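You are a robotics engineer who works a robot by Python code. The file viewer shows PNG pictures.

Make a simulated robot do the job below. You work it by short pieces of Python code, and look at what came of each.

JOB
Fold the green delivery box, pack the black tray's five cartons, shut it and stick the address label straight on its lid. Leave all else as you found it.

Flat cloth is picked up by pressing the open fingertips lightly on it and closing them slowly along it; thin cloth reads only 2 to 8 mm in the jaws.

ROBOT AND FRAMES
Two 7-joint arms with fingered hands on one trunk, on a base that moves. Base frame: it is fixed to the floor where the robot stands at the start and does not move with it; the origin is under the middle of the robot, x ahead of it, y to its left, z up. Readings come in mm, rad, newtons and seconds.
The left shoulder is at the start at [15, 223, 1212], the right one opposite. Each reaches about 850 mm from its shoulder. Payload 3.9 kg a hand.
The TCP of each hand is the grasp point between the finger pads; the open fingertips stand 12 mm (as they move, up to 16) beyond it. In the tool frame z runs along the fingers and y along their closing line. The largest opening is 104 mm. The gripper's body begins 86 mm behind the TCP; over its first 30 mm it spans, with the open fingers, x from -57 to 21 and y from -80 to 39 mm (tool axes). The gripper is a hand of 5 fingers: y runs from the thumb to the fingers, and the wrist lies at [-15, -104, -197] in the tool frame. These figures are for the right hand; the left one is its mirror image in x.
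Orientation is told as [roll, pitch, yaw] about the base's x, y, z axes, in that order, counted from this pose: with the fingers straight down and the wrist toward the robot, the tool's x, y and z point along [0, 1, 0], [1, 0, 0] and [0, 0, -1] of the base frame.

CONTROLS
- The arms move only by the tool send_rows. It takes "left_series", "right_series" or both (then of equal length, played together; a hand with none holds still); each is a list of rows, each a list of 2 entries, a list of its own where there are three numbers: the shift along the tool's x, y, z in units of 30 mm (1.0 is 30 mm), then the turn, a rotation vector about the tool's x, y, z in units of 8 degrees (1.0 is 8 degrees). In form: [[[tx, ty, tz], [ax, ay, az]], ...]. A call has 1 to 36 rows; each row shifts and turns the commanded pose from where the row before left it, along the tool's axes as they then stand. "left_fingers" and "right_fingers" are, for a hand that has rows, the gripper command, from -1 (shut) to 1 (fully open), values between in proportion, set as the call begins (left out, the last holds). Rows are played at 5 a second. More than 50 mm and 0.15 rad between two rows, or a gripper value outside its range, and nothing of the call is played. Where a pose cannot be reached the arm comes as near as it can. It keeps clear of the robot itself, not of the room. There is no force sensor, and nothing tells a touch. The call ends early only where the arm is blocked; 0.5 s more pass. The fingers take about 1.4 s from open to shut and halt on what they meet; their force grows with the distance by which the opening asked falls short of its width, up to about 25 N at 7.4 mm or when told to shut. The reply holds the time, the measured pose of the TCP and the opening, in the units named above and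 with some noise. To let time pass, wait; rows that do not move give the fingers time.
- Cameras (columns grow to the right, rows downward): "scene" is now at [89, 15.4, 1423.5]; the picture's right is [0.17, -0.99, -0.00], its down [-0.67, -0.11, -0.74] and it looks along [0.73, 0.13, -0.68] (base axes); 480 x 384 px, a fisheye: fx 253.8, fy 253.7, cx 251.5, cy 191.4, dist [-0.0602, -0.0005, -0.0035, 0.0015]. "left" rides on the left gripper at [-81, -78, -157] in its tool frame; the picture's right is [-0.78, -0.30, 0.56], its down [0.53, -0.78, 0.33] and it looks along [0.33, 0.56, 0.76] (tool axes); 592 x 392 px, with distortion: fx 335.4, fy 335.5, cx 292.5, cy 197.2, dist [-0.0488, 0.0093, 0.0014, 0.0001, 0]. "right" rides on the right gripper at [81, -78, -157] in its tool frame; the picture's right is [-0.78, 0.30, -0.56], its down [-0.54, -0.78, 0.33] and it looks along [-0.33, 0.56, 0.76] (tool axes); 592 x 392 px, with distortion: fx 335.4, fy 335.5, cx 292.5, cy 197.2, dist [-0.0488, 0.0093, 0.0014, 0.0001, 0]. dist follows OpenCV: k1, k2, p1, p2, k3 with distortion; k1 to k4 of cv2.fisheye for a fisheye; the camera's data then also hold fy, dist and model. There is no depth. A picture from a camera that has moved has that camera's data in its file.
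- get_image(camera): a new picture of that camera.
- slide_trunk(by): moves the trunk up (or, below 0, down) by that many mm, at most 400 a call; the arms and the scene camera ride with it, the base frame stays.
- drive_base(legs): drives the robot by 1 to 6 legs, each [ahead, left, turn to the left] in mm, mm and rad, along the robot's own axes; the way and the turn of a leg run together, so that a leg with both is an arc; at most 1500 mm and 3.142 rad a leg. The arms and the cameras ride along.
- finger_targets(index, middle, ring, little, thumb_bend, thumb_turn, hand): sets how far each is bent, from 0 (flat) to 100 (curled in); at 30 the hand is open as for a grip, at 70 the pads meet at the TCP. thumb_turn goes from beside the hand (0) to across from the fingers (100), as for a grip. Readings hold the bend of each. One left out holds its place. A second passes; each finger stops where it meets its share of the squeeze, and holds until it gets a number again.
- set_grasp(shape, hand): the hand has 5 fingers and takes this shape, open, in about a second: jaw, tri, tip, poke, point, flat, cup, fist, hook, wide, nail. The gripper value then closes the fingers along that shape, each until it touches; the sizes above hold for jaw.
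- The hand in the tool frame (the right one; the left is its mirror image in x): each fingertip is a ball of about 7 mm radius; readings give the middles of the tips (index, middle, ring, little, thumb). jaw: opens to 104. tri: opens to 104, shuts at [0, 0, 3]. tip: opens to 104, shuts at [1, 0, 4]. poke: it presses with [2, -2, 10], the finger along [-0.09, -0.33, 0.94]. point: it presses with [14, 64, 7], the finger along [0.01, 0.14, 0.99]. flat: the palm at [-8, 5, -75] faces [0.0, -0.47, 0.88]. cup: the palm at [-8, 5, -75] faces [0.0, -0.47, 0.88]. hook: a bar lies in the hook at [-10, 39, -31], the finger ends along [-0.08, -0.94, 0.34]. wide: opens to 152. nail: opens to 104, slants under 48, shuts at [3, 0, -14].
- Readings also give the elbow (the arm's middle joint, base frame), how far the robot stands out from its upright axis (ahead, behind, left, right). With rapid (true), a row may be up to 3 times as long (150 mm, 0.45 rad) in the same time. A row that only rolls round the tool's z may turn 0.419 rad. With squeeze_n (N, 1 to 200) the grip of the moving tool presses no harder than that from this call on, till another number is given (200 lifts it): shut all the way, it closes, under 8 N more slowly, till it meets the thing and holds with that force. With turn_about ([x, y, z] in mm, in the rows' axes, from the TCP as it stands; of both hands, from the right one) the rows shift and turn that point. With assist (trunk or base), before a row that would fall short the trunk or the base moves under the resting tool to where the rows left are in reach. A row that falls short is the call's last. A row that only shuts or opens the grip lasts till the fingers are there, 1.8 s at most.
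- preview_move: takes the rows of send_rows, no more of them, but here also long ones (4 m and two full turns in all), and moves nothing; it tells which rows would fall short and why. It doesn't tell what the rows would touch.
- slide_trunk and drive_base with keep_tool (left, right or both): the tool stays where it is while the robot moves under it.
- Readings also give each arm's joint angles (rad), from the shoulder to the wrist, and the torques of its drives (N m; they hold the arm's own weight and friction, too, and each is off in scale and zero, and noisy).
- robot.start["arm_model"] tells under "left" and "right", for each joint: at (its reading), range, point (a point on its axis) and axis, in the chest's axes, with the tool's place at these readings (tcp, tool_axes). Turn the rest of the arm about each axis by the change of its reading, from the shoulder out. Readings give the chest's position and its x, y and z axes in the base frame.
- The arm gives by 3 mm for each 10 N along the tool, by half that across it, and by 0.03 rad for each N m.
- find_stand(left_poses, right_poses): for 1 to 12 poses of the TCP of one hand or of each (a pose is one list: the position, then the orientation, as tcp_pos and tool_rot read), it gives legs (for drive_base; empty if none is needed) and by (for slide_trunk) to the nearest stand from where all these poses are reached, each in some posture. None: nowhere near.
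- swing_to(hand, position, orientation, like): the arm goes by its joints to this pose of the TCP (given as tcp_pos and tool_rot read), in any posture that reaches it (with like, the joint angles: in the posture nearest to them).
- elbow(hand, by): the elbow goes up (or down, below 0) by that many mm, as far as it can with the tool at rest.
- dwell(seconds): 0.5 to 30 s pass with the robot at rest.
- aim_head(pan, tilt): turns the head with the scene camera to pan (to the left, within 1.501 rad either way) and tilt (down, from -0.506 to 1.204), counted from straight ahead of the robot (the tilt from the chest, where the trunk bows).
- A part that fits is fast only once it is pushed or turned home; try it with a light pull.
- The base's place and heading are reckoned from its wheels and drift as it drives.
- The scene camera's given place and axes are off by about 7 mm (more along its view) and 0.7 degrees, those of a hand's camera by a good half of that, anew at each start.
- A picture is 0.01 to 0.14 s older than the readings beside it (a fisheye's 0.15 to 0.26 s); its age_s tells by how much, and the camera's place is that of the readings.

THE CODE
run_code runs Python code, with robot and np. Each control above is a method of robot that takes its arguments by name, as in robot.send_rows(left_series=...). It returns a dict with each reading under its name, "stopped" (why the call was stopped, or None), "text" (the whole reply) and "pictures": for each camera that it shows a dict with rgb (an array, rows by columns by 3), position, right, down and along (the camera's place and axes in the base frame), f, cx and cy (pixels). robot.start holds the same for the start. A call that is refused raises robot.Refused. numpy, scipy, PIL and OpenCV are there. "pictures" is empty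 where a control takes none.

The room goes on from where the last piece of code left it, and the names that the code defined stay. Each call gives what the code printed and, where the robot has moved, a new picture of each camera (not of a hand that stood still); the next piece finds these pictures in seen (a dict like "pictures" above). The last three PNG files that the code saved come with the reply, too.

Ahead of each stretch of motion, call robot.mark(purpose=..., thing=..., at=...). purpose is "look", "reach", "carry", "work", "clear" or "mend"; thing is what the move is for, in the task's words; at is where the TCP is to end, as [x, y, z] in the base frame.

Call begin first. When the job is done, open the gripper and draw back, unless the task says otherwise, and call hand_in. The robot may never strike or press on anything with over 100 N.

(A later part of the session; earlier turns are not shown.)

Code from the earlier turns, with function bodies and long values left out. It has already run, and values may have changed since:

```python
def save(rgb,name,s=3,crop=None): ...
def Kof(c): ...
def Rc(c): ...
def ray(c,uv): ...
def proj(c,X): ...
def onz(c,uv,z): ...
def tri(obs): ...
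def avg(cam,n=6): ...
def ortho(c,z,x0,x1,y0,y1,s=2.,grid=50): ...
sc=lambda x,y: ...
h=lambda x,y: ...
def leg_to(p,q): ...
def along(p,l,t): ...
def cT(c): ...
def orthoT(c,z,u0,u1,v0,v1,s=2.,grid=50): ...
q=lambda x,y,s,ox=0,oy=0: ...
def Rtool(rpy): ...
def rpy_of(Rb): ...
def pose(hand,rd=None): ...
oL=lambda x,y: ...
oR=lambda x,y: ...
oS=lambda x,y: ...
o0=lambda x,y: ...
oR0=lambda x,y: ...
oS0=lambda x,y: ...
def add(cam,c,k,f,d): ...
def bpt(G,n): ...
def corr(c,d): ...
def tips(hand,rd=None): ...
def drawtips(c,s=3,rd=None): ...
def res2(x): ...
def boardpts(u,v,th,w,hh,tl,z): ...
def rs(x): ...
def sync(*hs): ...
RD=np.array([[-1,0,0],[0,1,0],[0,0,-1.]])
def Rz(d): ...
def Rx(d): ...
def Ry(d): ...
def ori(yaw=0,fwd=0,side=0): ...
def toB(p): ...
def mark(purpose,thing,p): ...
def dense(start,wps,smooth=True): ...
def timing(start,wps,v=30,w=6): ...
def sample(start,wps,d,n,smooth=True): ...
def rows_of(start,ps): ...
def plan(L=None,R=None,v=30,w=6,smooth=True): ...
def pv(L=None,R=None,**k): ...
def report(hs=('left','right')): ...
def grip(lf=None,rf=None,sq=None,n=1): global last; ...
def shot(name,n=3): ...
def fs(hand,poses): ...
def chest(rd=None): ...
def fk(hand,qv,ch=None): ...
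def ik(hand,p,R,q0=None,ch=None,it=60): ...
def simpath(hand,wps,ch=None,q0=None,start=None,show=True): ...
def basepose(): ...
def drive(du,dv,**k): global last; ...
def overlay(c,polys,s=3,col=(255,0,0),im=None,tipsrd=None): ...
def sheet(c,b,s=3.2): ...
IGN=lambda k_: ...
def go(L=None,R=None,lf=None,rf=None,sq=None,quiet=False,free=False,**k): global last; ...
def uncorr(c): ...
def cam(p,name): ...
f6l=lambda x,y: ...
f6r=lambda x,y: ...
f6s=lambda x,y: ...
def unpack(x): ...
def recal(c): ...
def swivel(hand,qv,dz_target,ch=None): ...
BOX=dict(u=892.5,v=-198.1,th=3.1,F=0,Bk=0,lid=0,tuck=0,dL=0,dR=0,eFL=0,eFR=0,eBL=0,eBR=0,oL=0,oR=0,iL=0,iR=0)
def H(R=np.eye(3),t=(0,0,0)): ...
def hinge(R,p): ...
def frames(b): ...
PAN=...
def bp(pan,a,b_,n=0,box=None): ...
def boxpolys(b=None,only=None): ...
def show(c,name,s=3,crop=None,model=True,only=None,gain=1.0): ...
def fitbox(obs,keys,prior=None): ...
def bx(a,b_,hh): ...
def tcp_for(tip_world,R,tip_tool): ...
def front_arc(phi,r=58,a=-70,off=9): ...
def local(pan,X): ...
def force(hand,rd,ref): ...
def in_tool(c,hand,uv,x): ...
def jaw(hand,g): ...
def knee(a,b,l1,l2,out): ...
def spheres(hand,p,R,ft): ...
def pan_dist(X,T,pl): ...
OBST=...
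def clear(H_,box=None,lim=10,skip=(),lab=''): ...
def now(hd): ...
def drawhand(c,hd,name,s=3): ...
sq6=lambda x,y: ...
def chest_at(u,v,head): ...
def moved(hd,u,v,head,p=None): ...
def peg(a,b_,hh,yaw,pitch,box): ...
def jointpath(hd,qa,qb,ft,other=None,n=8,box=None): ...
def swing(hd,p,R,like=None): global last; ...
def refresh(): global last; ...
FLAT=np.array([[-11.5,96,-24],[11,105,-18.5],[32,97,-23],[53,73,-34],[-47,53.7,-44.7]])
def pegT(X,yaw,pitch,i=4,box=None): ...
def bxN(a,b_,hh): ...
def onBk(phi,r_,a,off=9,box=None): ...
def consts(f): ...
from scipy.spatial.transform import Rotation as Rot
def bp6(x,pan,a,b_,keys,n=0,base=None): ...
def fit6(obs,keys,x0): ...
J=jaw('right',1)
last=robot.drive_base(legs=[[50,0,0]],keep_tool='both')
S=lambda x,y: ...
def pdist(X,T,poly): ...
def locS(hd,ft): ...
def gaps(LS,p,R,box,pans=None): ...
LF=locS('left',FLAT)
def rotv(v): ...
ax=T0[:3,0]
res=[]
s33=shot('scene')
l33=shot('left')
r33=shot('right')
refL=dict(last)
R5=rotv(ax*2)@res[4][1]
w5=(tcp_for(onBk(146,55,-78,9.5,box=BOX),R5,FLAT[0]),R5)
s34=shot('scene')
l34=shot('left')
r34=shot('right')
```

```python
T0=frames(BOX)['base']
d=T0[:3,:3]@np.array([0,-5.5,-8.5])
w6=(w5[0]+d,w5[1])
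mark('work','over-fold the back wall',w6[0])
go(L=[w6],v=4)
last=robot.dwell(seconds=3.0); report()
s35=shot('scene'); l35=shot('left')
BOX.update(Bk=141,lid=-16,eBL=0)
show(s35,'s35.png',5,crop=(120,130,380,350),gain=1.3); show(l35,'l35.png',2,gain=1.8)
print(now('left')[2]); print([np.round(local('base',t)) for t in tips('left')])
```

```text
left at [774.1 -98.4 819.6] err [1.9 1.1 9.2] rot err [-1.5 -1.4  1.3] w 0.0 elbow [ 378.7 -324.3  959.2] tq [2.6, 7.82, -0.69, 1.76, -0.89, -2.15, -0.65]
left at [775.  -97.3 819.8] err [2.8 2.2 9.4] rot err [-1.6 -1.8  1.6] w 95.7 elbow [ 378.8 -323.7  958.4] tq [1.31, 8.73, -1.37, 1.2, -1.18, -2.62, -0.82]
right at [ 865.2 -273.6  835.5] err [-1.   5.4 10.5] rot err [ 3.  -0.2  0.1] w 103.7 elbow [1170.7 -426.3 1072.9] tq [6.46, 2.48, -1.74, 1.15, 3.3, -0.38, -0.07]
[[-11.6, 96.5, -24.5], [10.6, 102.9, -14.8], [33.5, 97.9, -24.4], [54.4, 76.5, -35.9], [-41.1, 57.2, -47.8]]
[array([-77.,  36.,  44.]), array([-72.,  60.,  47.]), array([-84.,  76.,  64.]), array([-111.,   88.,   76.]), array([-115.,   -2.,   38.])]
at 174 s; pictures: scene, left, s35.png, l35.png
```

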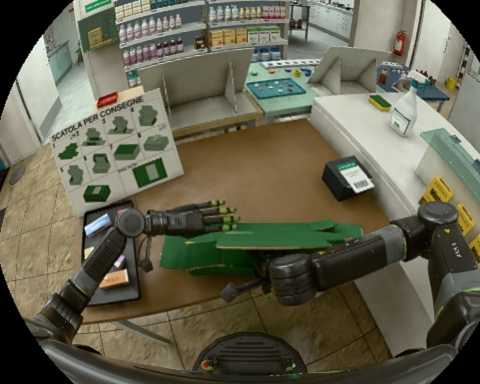

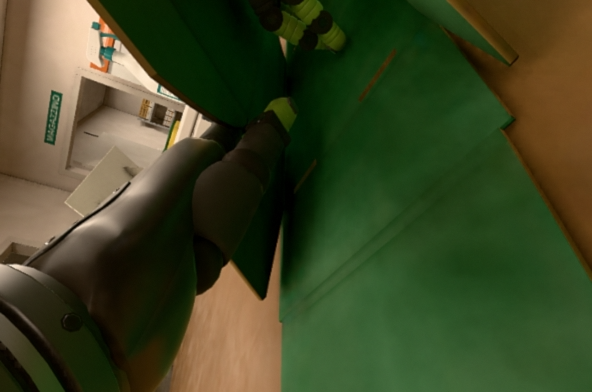

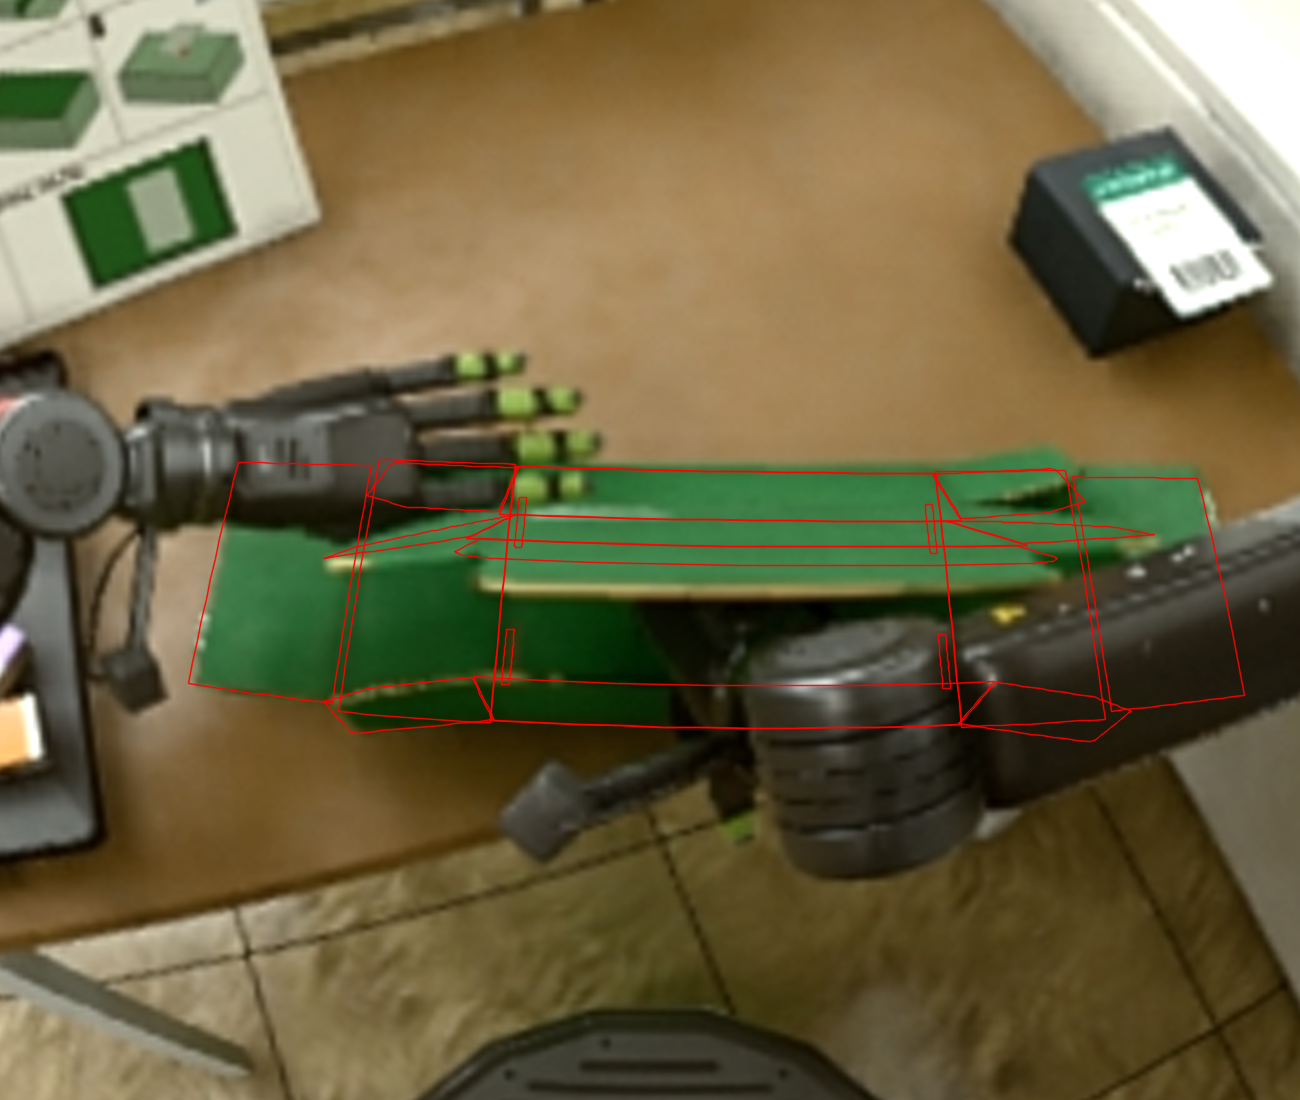

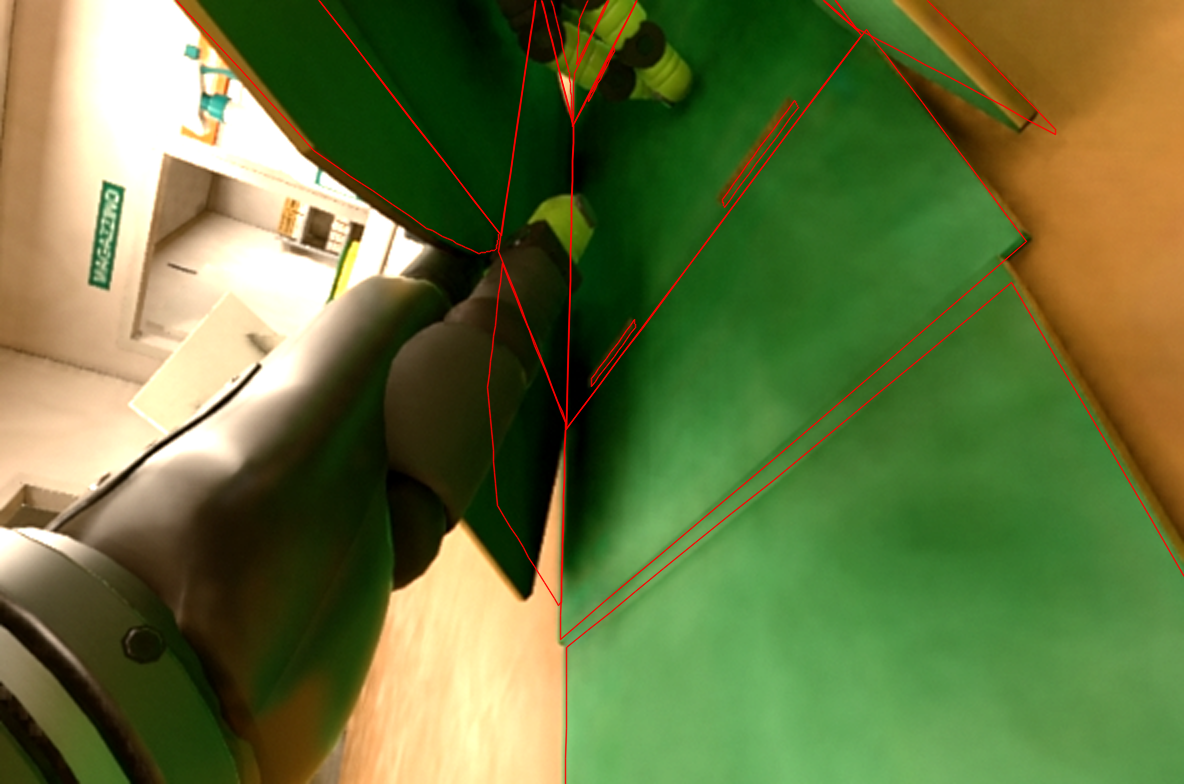

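```python
R80=rotv(ax*-4)@res[0][1]; w80=(tcp_for(onBk(78,62,-86,9.5,box=BOX),R80,FLAT[0]),R80)
mark('clear','back wall of the box',w80[0])
go(L=[w5,res[3],res[2],res[1],res[0],w80],v=12,w=4)
s36=shot('scene'); l36=shot('left'); r36=shot('right')
BOX.update(Bk=80,lid=-5,eBL=-5,eBR=-5)
show(s36,'s36.png',5,crop=(120,90,380,310),gain=1.3); show(l36,'l36.png',2,gain=1.5); show(r36,'r36.png',2,gain=1.5)
```

```text
left at [784.8 -42.3 835.3] err [-0.4 -0.3 -2.2] rot err [-0.3 -0.1  0.3] w 95.7 elbow [ 497.3 -210.2 1016.8] tq [16.97, 3.39, 4.13, 4.08, 0.91, 0.06, 0.02]
at 177 s; pictures: scene, left, s36.png, l36.png, r36.png
```

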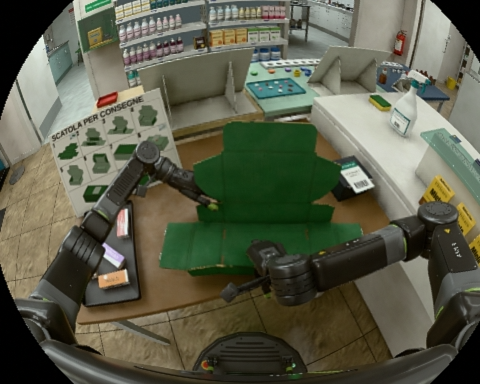

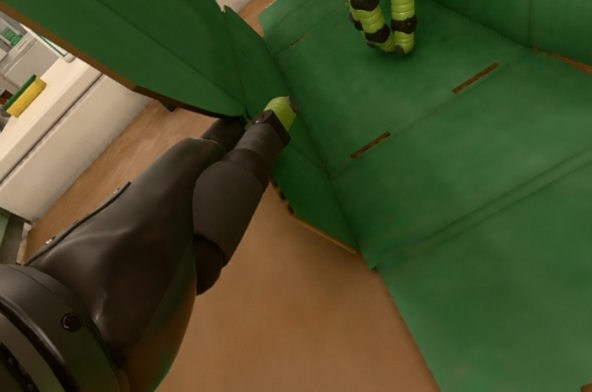

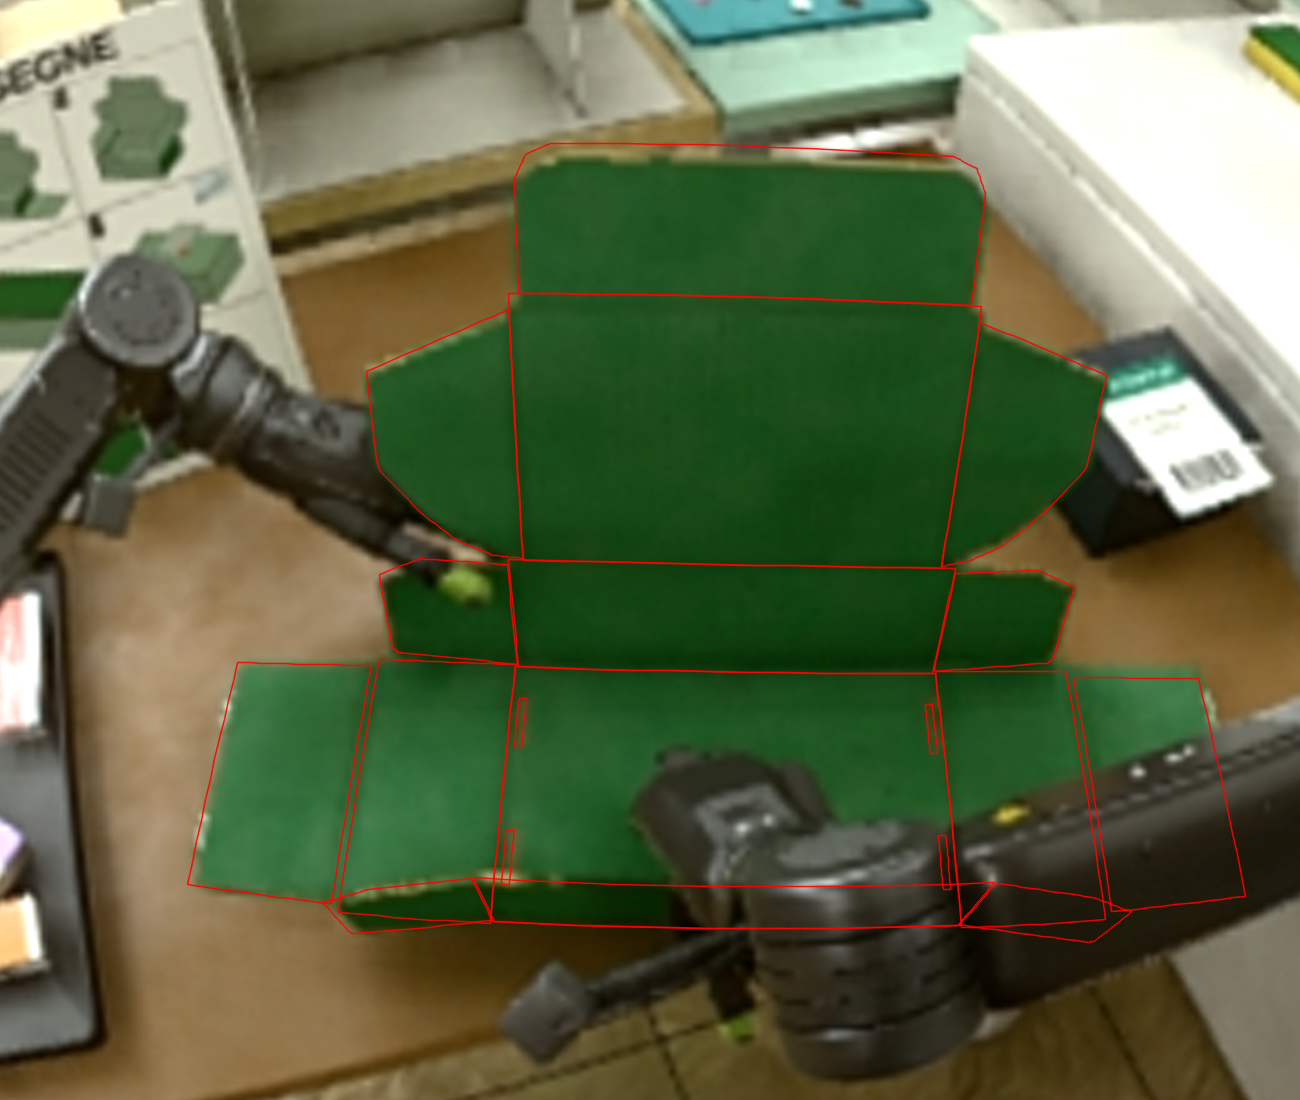

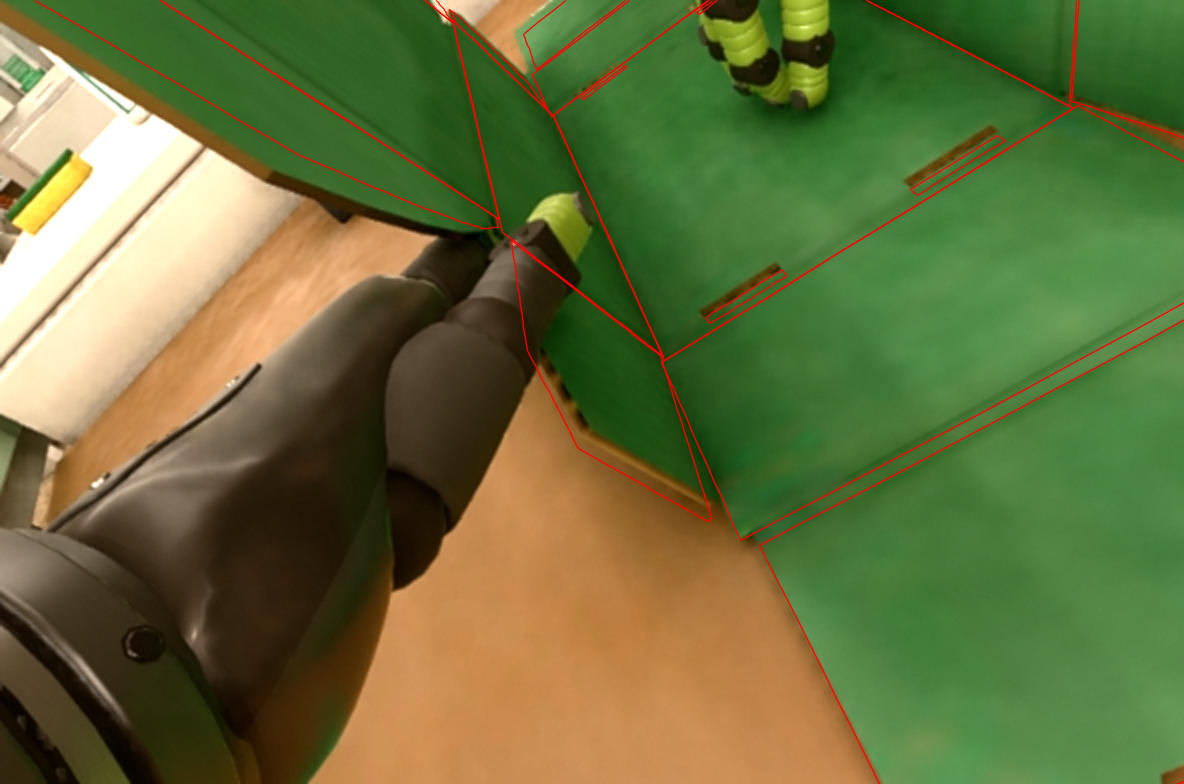

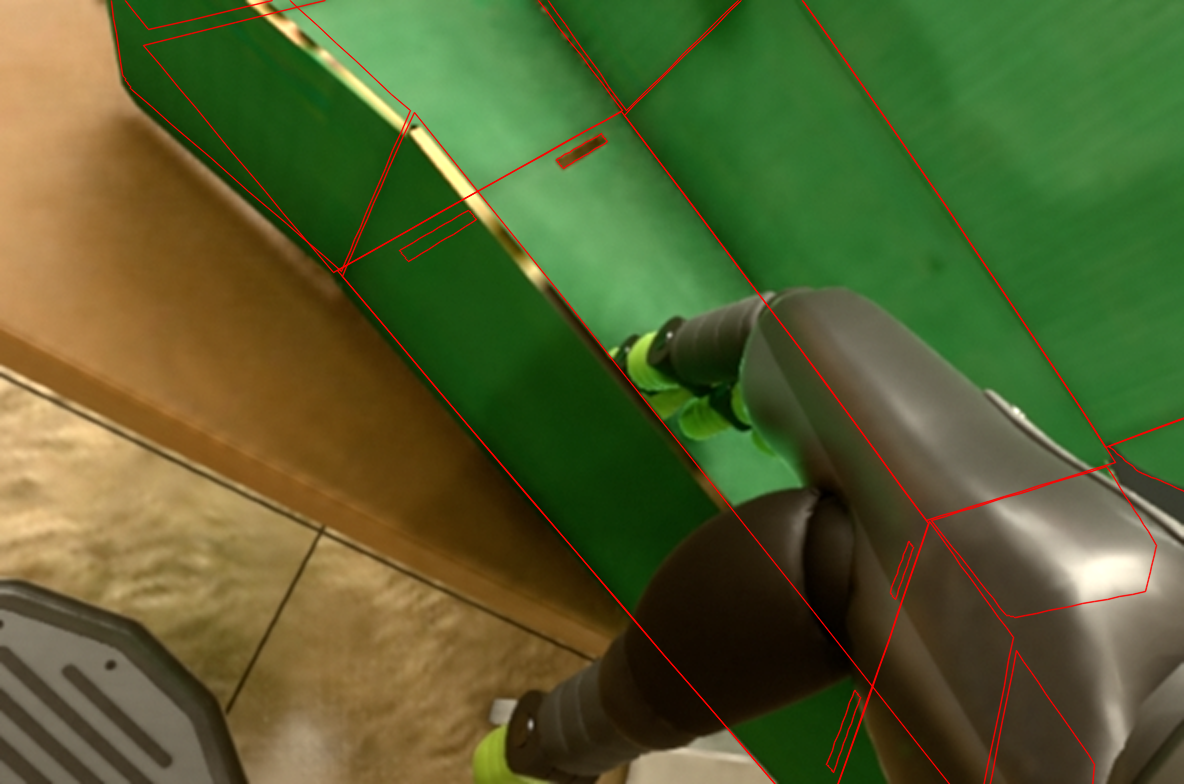

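```python
def unori(R,th=0):
    e=Rot.from_matrix(R@RD.T).as_euler('ZXY',degrees=True); return np.round([e[0]-th,e[1],e[2]],1)
print(unori(ori(-90,20,5)),unori(pose('left')[1],BOX['th']),unori(res[4][1],BOX['th']))
def orb(yaw,fwd,side=0,box=None): return ori(yaw+(box or BOX)['th'],fwd,side)
def pushed(pan,key,p,R,LS,box,start,stop=175,step=1):
    X=LS[0]@R.T+p; b=dict(box); ang=start; hit=None
    # largest angle at which the panel still meets the hand
    for a_ in np.arange(stop,start-1,-step):
        b[key]=a_; d,L=pdist(X,frames(b)[pan],PAN[pan]); d=d-LS[1]
        if d.min()<0:
            i=d.argmin(); return int(a_+step),str(LS[2][i]),np.round(L[i]).astype(int).tolist()
    return start,None,None
def hh(p,R,LS,p2,R2,LS2):
    A=LS[0]@R.T+p; B=LS2[0]@R2.T+p2; D=np.linalg.norm(A[:,None]-B[None],axis=-1)-LS[1][:,None]-LS2[1][None]
    i,j=np.unravel_index(D.argmin(),D.shape); return round(float(D[i,j])),str(LS[2][i]),str(LS2[2][j])
def near(LS,p,R,box,lim=8,skip=()):
    g=gaps(LS,p,R,box); X=LS[0]@R.T+p
    o={k:v[:2] for k,v in g.items() if v[0]<lim and k not in skip}
    for k,(lo,hi) in OBST.items():
        d=np.linalg.norm(np.maximum(np.maximum(np.array(lo)-X,X-np.array(hi)),0),axis=1)-LS[1]
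        if d.min()<lim: o[k]=(round(float(d.min())),str(LS[2][d.argmin()]))
    return o
LJR=locS('right',J); pr=pose('right')
BOX.update(Bk=77,lid=-3,eBL=0,eBR=-3,dL=5)
pathB=[((-130,99,56),-88,30,0),((-166,98,52),-86,28,0),((-166,72,50),-84,28,0),((-152,46,48),-82,28,0),((-126,26,48),-80,28,0),((-100,14,48),-80,28,0),((-76,8,48),-80,28,0),((-66,10,48),-80,28,0)]
WB=[]
for X,y,f,s_ in pathB:
    R_=orb(y,f,s_); p=tcp_for(bx(*X),R_,FLAT[0]); WB.append((p,R_))
    e=pushed('eBL','eBL',p,R_,LF,BOX,-10)
    print(X,e,near(LF,p,R_,dict(BOX,eBL=e[0]),skip=('eBL',)),hh(p,R_,LF,pr[0],pr[1],LJR))
simpath('left',WB)
```

```text
[-90.  20.   5.] [-90.8  11.5  -5.2] [-89.  16.  26.]
(-130, 99, 56) (30, 'Ttip', [-180, 124, -7]) {} (144, 'Itip', 'Id')
(-166, 98, 52) (2, 'Id', [-186, 137, -8]) {} (165, 'Itip', 'Id')
(-166, 72, 50) (25, 'Itip', [-168, 124, -7]) {} (148, 'Itip', 'Id')
(-152, 46, 48) (56, 'Itip', [-169, 116, -8]) {} (121, 'Itip', 'Id')
(-126, 26, 48) (95, 'Mtip', [-150, 116, -8]) {} (89, 'Itip', 'Id')
(-100, 14, 48) (123, 'Mtip', [-166, 114, -7]) {} (61, 'Itip', 'Id')
(-76, 8, 48) (143, 'Rtip', [-161, 117, -8]) {} (39, 'Itip', 'Id')
(-66, 10, 48) (151, 'Rtip', [-168, 117, -7]) {} (35, 'Itip', 'Id')
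left [760.1 -33.5 809.2] err 0/0 worst 0 elbow [ 481. -233.  991.] wrist [587.  44. 928.] q [0.73, 0.43, -0.52, 0.84, 1.83, -1.45, -1.69]
left [722.8 -22.8 807.7] err 0/0 worst 0 elbow [ 459. -235.  995.] wrist [551.  47. 933.] q [0.71, 0.5, -0.5, 0.86, 1.84, -1.46, -1.69]
left [712.2 -49.3 805.7] err 0/0 worst 0 elbow [ 426. -263.  980.] wrist [538.  15. 931.] q [0.57, 0.57, -0.47, 1.07, 1.86, -1.38, -1.61]
left [714.6 -81.  803.7] err 0/0 worst 0 elbow [ 402. -291.  968.] wrist [538. -23. 929.] q [0.44, 0.62, -0.44, 1.27, 1.85, -1.28, -1.53]
left [ 730.5 -111.6  803.7] err 0/0 worst 0 elbow [ 389. -313.  960.] wrist [552. -60. 929.] q [0.34, 0.64, -0.44, 1.44, 1.82, -1.17, -1.44]
left [ 750.3 -132.3  803.7] err 0/0 worst 0 elbow [ 390. -321.  954.] wrist [572. -81. 929.] q [0.31, 0.62, -0.46, 1.52, 1.78, -1.12, -1.38]
left [ 770.4 -146.6  803.7] err 0/0 worst 0 elbow [ 395. -325.  949.] wrist [592. -95. 929.] q [0.3, 0.6, -0.49, 1.56, 1.73, -1.07, -1.33]
left [ 780.5 -148.4  803.7] err 0/0 worst 0 elbow [ 401. -323.  947.] wrist [602. -97. 929.] q [0.31, 0.58, -0.51, 1.56, 1.71, -1.06, -1.32]
at 177 s; pictures: none, as the robot has not moved
```

```python
print([np.round(local('base',t)) for t in tips('left')])
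pathB=[((-110,100,59),-90,12,-4),((-140,100,57),-88,13,-2),((-168,100,52),-86,15,0),((-167,72,48),-84,16,0),((-152,46,46),-82,17,0),((-126,24,46),-80,18,0),((-100,12,46),-80,18,0),((-76,8,46),-80,18,0),((-66,10,46),-80,18,0)]
WB=[]
for X,y,f,s_ in pathB:
    R_=orb(y,f,s_); p=tcp_for(bx(*X),R_,FLAT[0]); WB.append((p,R_))
    e=pushed('eBL','eBL',p,R_,LF,BOX,-10)
    print(X,e,near(LF,p,R_,dict(BOX,eBL=e[0] if X[0]<-160 or X[1]<80 else 0)),hh(p,R_,LF,pr[0],pr[1],LJR))
simpath('left',WB)
```

```text
[array([-87.,  99.,  57.]), array([-77., 119.,  47.]), array([-83., 143.,  54.]), array([-106.,  165.,   59.]), array([-130.,   72.,   75.])]
(-110, 100, 59) (42, 'Ttip', [-163, 145, -8]) {'Bk': (1.7, 'Id'), 'eBL': (-0.5, 'Id'), 'dL': (4.6, 'Ip')} (133, 'Itip', 'Mp')
(-140, 100, 57) (27, 'Ttip', [-190, 140, -6]) {'eBL': (-1.5, 'Id')} (150, 'Itip', 'Id')
(-168, 100, 52) (0, 'Id', [-183, 140, -8]) {'eBL': (0.4, 'Id')} (168, 'Itip', 'Id')
(-167, 72, 48) (24, 'Itip', [-169, 122, -7]) {'eBL': (0.1, 'Itip')} (148, 'Itip', 'Id')
(-152, 46, 46) (55, 'Itip', [-169, 114, -7]) {'eBL': (0.2, 'Itip')} (121, 'Itip', 'Id')
(-126, 24, 46) (94, 'Mtip', [-151, 112, -7]) {'eBL': (0.1, 'Mtip')} (87, 'Itip', 'Id')
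(-100, 12, 46) (122, 'Mtip', [-167, 109, -7]) {'eBL': (0.5, 'Mtip')} (59, 'Itip', 'Id')
(-76, 8, 46) (143, 'Rtip', [-161, 115, -7]) {'eBL': (0.4, 'Rtip')} (39, 'Itip', 'Id')
(-66, 10, 46) (151, 'Rtip', [-167, 115, -7]) {'eBL': (0.2, 'Rtip')} (34, 'Itip', 'Id')
left [763.3 -32.9 836.8] err 0/0 worst 0 elbow [ 481. -211. 1018.] wrist [ 641.   46. 1007.] q [0.84, 0.46, -0.68, 1.02, 1.62, -1.46, -1.37]
left [734.9 -24.1 833.6] err 0/0 worst 0 elbow [ 458. -219. 1014.] wrist [ 605.   45. 1002.] q [0.8, 0.53, -0.64, 1.06, 1.65, -1.44, -1.41]
left [709.3 -16.2 826. ] err 0/0 worst 0 elbow [ 439. -229. 1010.] wrist [569.  44. 989.] q [0.74, 0.58, -0.59, 1.06, 1.69, -1.41, -1.47]
left [699.5 -45.7 820.5] err 0/0 worst 0 elbow [ 408. -255.  997.] wrist [554.  10. 981.] q [0.61, 0.65, -0.55, 1.24, 1.71, -1.34, -1.4]
left [703.6 -78.4 817. ] err 0/0 worst 0 elbow [ 386. -279.  988.] wrist [554. -27. 975.] q [0.49, 0.69, -0.53, 1.42, 1.71, -1.25, -1.32]
left [ 719.6 -111.3  815.5] err 0/0 worst 0 elbow [ 373. -299.  979.] wrist [565. -65. 971.] q [0.4, 0.71, -0.52, 1.57, 1.67, -1.15, -1.23]
left [ 739.4 -132.   815.5] err 0/0 worst 0 elbow [ 375. -304.  974.] wrist [585. -85. 971.] q [0.38, 0.7, -0.55, 1.64, 1.62, -1.11, -1.16]
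left [ 760.3 -144.6  815.5] err 0/0 worst 0 elbow [ 384. -304.  968.] wrist [606. -98. 971.] q [0.38, 0.67, -0.58, 1.68, 1.57, -1.08, -1.1]
left [ 770.3 -146.4  815.5] err 0/0 worst 0 elbow [ 391. -302.  966.] wrist [ 616. -100.  971.] q [0.39, 0.65, -0.6, 1.67, 1.55, -1.07, -1.08]
at 177 s; pictures: none, as the robot has not moved
```

```python
mark('work','turn the back left ear in',WB[7][0])
go(L=WB[:8],v=15,w=4)
s37=shot('scene'); l37=shot('left'); r37=shot('right')
BOX.update(Bk=77,eBL=143)
show(s37,'s37.png',5,crop=(120,90,380,310),gain=1.3); show(l37,'l37.png',2,gain=1.5); show(r37,'r37.png',2,gain=1.5)
```

```text
left at [ 761.1 -144.7  814.9] err [ 0.9 -0.2 -0.6] rot err [-0.3 -0.  -0.1] w 0.0 elbow [ 388.8 -305.6  965.9] tq [10.72, 5.87, 4.64, 3.8, 0.76, 0.4, 0.02]
at 182 s; pictures: scene, left, s37.png, l37.png, r37.png
```

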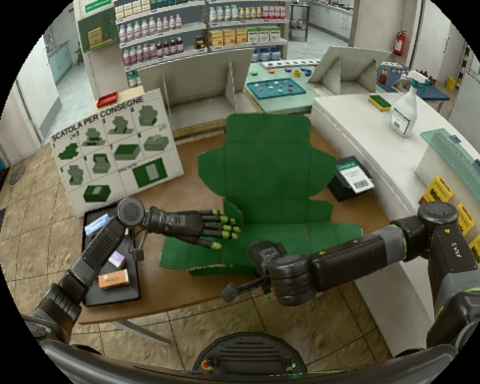

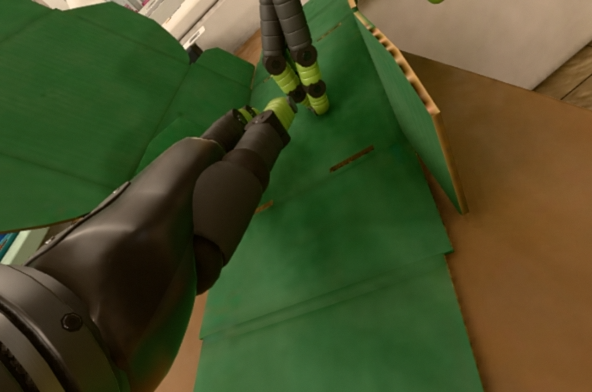

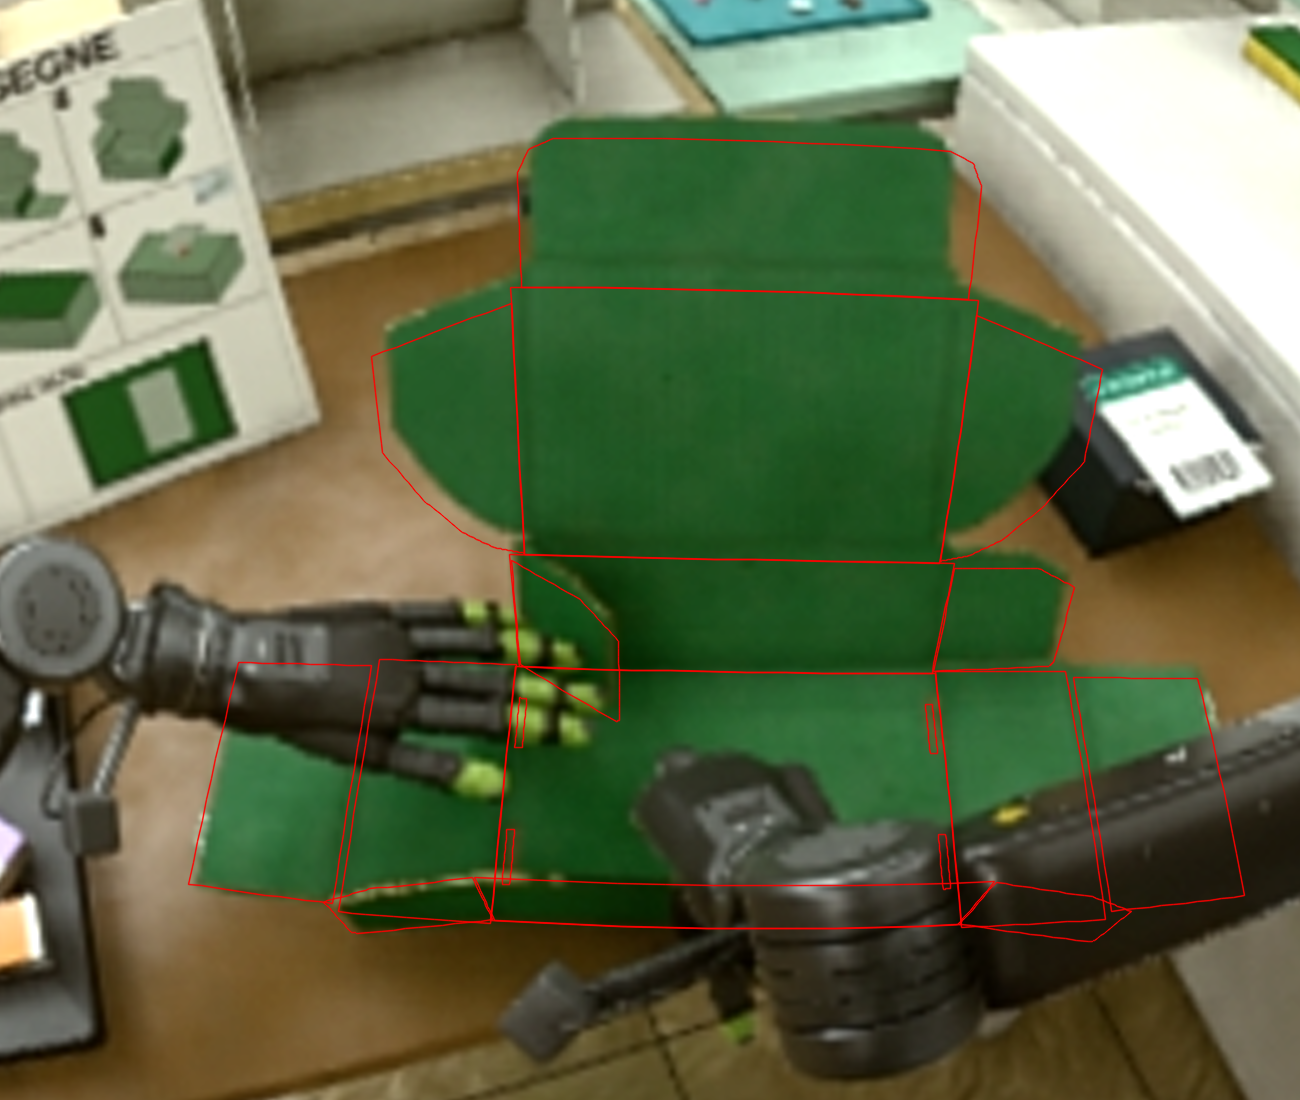

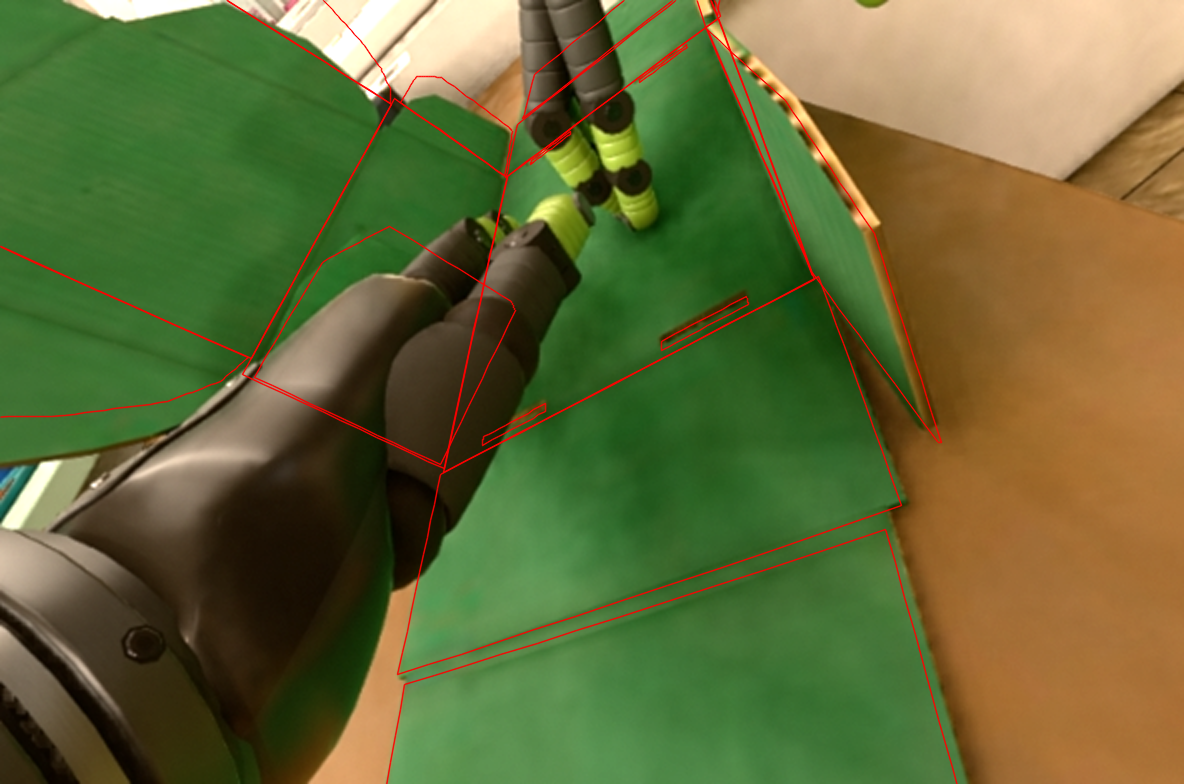

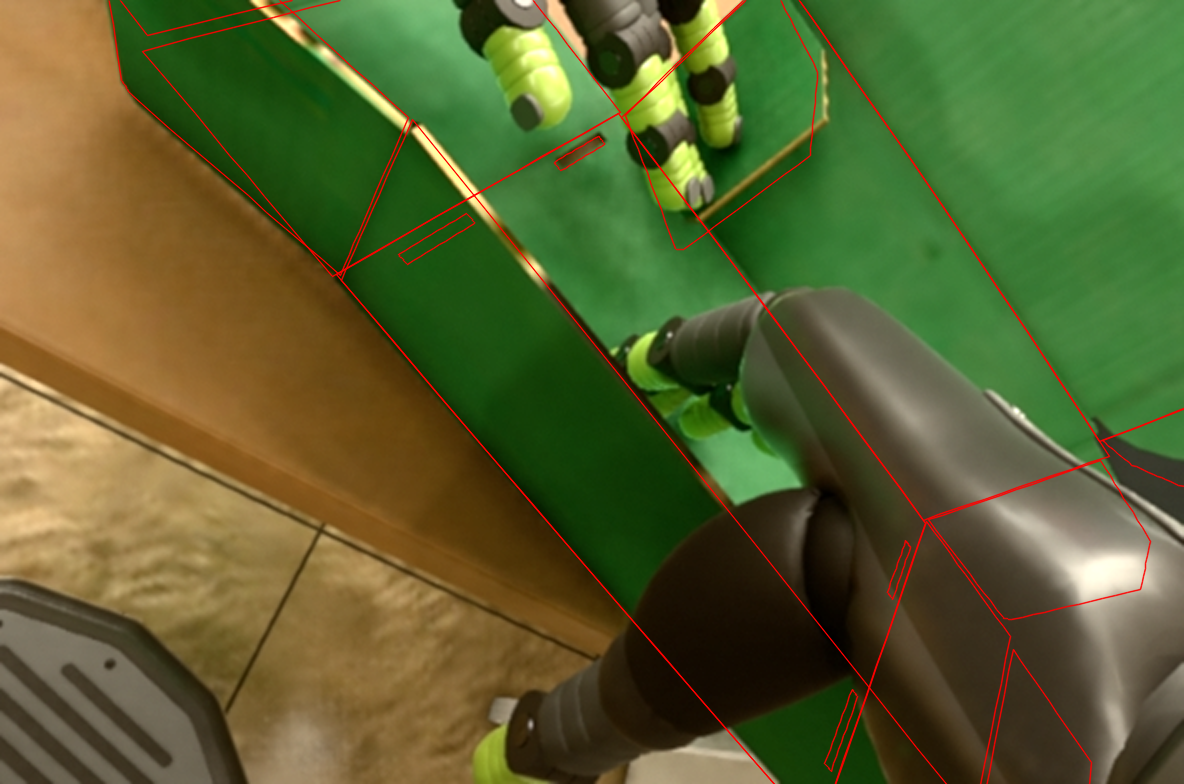

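```python
S=lambda x,y:q(x,y,5,120,90)
obs=[(s37,'lid',-106.8,299,S(524,262)),(s37,'lid',106.8,299,S(950,272)),(s37,'lid',106.8,155,S(944,540)),(s37,'lid',-106.8,155,S(524,535)),(l37,'lid',106.8,155,q(385,122,2)),
(r37,'eBL',-186.5,136.5,q(826,120,2)),(r37,'eBL',-162,150.5,q(823,50,2)),(r37,'eBL',-186.5,81,q(701,218,2)),(l37,'eBR',186.5,136.5,q(432,96,2))]
fitbox(obs,['Bk','lid','eBL','eBR'])
for X in [(-66,10,46),(-58,16,46),(-52,24,46),(-50,30,46)]:
    R_=orb(-80,18,0); p=tcp_for(bx(*X),R_,FLAT[0])
    e=pushed('eBL','eBL',p,R_,LF,BOX,100)
    print(X,e,near(LF,p,R_,dict(BOX,eBL=e[0])),hh(p,R_,LF,pr[0],pr[1],LJR))
```

```text
{'Bk': 64.6, 'lid': -7.9, 'eBL': 136.4, 'eBR': -4.6} res [ 0.5 -0.2  0.3  0.1 -2.   1.   0.8  0.4 -2.2  3.   0.7 -0.3  3.2 -0.5 -4.2  3.3  0.5  0.2]
(-66, 10, 46) (145, 'Rtip', [-172, 107, -8]) {'eBL': (0.9, 'Rtip')} (34, 'Itip', 'Id')
(-58, 16, 46) (153, 'Rtip', [-175, 110, -7]) {'eBL': (0.4, 'Rtip')} (34, 'Itip', 'Md')
(-52, 24, 46) (167, 'Ltip', [-144, 123, -7]) {'Bk': (6.4, 'Ltip'), 'eBL': (0.1, 'Ltip')} (37, 'Itip', 'Md')
(-50, 30, 46) (176, 'Ltip', [-144, 125, -6]) {'Bk': (1.0, 'Ltip'), 'eBL': (-1.0, 'Ltip')} (39, 'Ttip', 'Id')
at 182 s; pictures: none, as the robot has not moved
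```

```python
R_=orb(-80,18,0); wE=(tcp_for(bx(-62,13,46),R_,FLAT[0]),R_)
mark('work','turn the back left ear in',wE[0])
go(L=[wE],v=8)
r38=shot('right'); l38=shot('left')
BOX.update(eBL=148)
show(r38,'r38.png',2,gain=1.5)
b0=dict(BOX,Bk=78,eBL=85,eFL=-10,lid=-5)
pathF=[((-120,6,46),-80,18,0),((-170,-10,46),-82,18,0),((-222,-50,46),-88,18,0),((-222,-130,46),-90,18,0),((-200,-175,46),-90,18,0),((-165,-172,46),-90,18,0),((-165,-135,46),-90,18,0),((-160,-100,46),-92,18,0),((-145,-65,46),-96,18,0),((-118,-42,46),-100,18,0),((-90,-38,46),-100,18,0),((-72,-40,46),-100,18,0),((-66,-43,46),-100,18,0)]
WF=[]
for X,y,f,s_ in pathF:
    R_=orb(y,f,s_); p=tcp_for(bx(*X),R_,FLAT[0]); WF.append((p,R_))
    e=pushed('eFL','eFL',p,R_,LF,b0,-10) if len(WF)>5 else (-10,)
    print(X,e,near(LF,p,R_,dict(b0,eFL=e[0])),hh(p,R_,LF,pr[0],pr[1],LJR))
simpath('left',WF)
```

```text
left at [ 775.2 -144.4  816.1] err [0.1 0.6 0.6] rot err [-0.3  0.  -0.1] w 0.0 elbow [ 397.4 -297.2  966.3] tq [10.96, 6.05, 4.81, 4.15, 0.82, 0.45, 0.07]
(-120, 6, 46) (-10,) {'eBL': (-4.7, 'Md')} (74, 'Itip', 'Id')
(-170, -10, 46) (-10,) {} (116, 'Mtip', 'Id')
(-222, -50, 46) (-10,) {} (158, 'Mtip', 'Id')
(-222, -130, 46) (-10,) {} (171, 'Mtip', 'Ip')
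(-200, -175, 46) (-10,) {} (152, 'Mtip', 'cam')
(-165, -172, 46) (-10, None, None) {'eFL': (5.6, 'Ltip')} (133, 'Mtip', 'cam')
(-165, -135, 46) (14, 'Ltip', [-191, -123, -6]) {'eFL': (0.3, 'Ltip')} (120, 'Rtip', 'Ip')
(-160, -100, 46) (40, 'Rtip', [-163, -119, -7]) {'eFL': (0.5, 'Rtip')} (102, 'Mtip', 'Ip')
(-145, -65, 46) (76, 'Mtip', [-155, -115, -8]) {'eFL': (0.5, 'Mtip')} (78, 'Mtip', 'Id')
(-118, -42, 46) (108, 'Mtip', [-174, -112, -7]) {'eBL': (2.8, 'Rd'), 'eFL': (0.6, 'Mtip')} (50, 'Mtip', 'Id')
(-90, -38, 46) (129, 'Itip', [-164, -117, -8]) {'eBL': (-7.6, 'Ld'), 'eFL': (0.6, 'Itip')} (24, 'Mtip', 'Id')
(-72, -40, 46) (144, 'Itip', [-173, -117, -8]) {'eBL': (-7.6, 'Lp'), 'eFL': (0.8, 'Itip')} (7, 'Mtip', 'Id')
(-66, -43, 46) (149, 'Itip', [-176, -117, -7]) {'F': (5.0, 'Ttip'), 'eBL': (-8.9, 'Lp'), 'eFL': (0.3, 'Itip')} (1, 'Mtip', 'Id')
left [ 718.6 -130.3  815.5] err 0/0 worst 0 elbow [ 363. -310.  980.] wrist [564. -84. 971.] q [0.35, 0.74, -0.52, 1.64, 1.67, -1.12, -1.2]
left [ 667.2 -124.1  815.5] err 0/0 worst 0 elbow [ 339. -317.  994.] wrist [515. -72. 971.] q [0.3, 0.82, -0.45, 1.6, 1.78, -1.2, -1.34]
left [ 607.8 -134.1  815.5] err 0/0 worst 0 elbow [ 313. -327. 1013.] wrist [462. -66. 971.] q [0.24, 0.91, -0.39, 1.55, 1.9, -1.32, -1.52]
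left [ 579.9 -205.9  815.5] err 0/0 worst 0 elbow [ 265. -372. 1045.] wrist [ 436. -133.  971.] q [-0.07, 1.06, -0.28, 1.78, 1.98, -1.21, -1.58]
left [ 583.9 -255.9  815.5] err 0/0 worst 0 elbow [ 246. -395. 1066.] wrist [ 440. -183.  971.] q [-0.27, 1.13, -0.21, 1.95, 1.98, -1.07, -1.57]
left [ 617.5 -265.9  815.5] err 0/0 worst 0 elbow [ 257. -390. 1048.] wrist [ 474. -193.  971.] q [-0.19, 1.08, -0.3, 2.0, 1.88, -1.03, -1.46]
left [ 631.1 -231.5  815.5] err 0/0 worst 0 elbow [ 278. -371. 1027.] wrist [ 487. -159.  971.] q [-0.02, 1.0, -0.37, 1.9, 1.85, -1.12, -1.42]
left [ 650.1 -198.2  815.5] err 0/0 worst 0 elbow [ 308. -344. 1007.] wrist [ 509. -121.  971.] q [0.16, 0.91, -0.44, 1.78, 1.82, -1.22, -1.42]
left [ 680.1 -166.2  815.5] err 0/0 worst 0 elbow [ 350. -310.  991.] wrist [545. -79. 971.] q [0.35, 0.79, -0.53, 1.62, 1.79, -1.34, -1.43]
left [ 717.3 -150.   815.5] err 0/0 worst 0 elbow [ 391. -283.  983.] wrist [588. -53. 971.] q [0.48, 0.68, -0.6, 1.5, 1.75, -1.41, -1.45]
left [ 744.8 -156.6  815.5] err 0/0 worst 0 elbow [ 407. -280.  977.] wrist [616. -60. 971.] q [0.5, 0.63, -0.63, 1.51, 1.71, -1.38, -1.4]
left [ 760.8 -165.   815.5] err 0/0 worst 0 elbow [ 415. -280.  973.] wrist [632. -68. 971.] q [0.5, 0.6, -0.65, 1.53, 1.68, -1.36, -1.36]
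left [ 765.3 -170.   815.5] err 0/0 worst 0 elbow [ 416. -281.  971.] wrist [636. -73. 971.] q [0.5, 0.6, -0.65, 1.55, 1.67, -1.35, -1.35]
at 183 s; pictures: scene, left, r38.png
```

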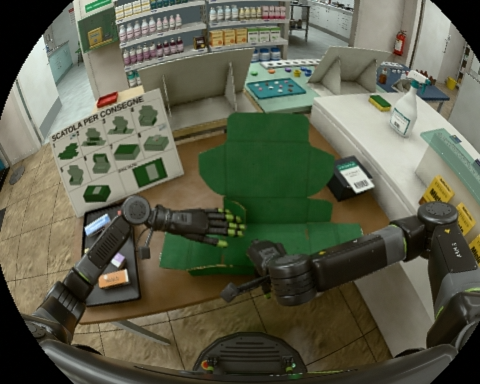

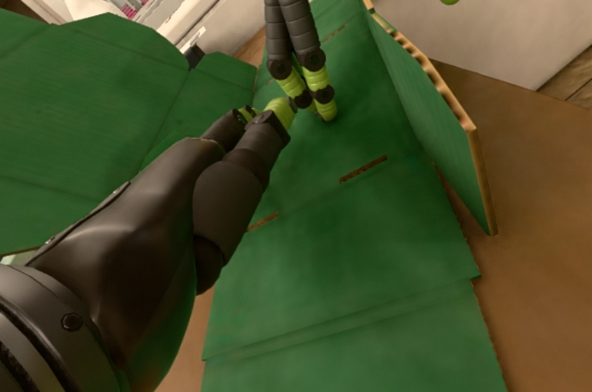

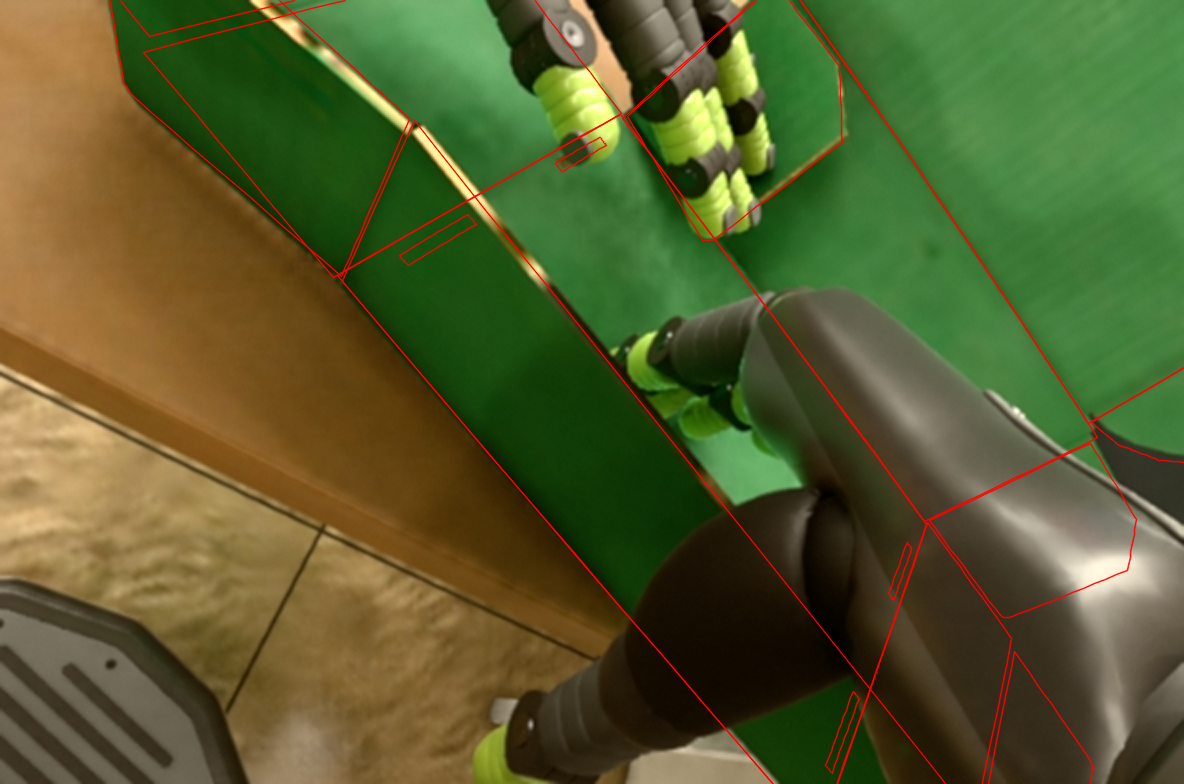

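```python
last=robot.dwell(seconds=1.5)
mark('reach','front left ear',WF[4][0])
go(L=[WB[6]]+WF[:5],v=30,w=5)
s39=shot('scene'); l39=shot('left'); r39=shot('right')
BOX.update(Bk=76,eBL=82)
show(s39,'s39.png',5,crop=(120,90,380,310),gain=1.3); show(l39,'l39.png',2,gain=1.5); show(r39,'r39.png',2,gain=1.5)
```

```text
left at [ 584.3 -254.7  816.1] err [0.4 1.1 0.6] rot err [0.1 0.  0.3] w 0.0 elbow [ 245.3 -391.5 1064.2] tq [4.04, 11.73, 5.24, 2.85, 0.96, -0.14, 0.03]
at 187 s; pictures: scene, left, s39.png, l39.png, r39.png
```

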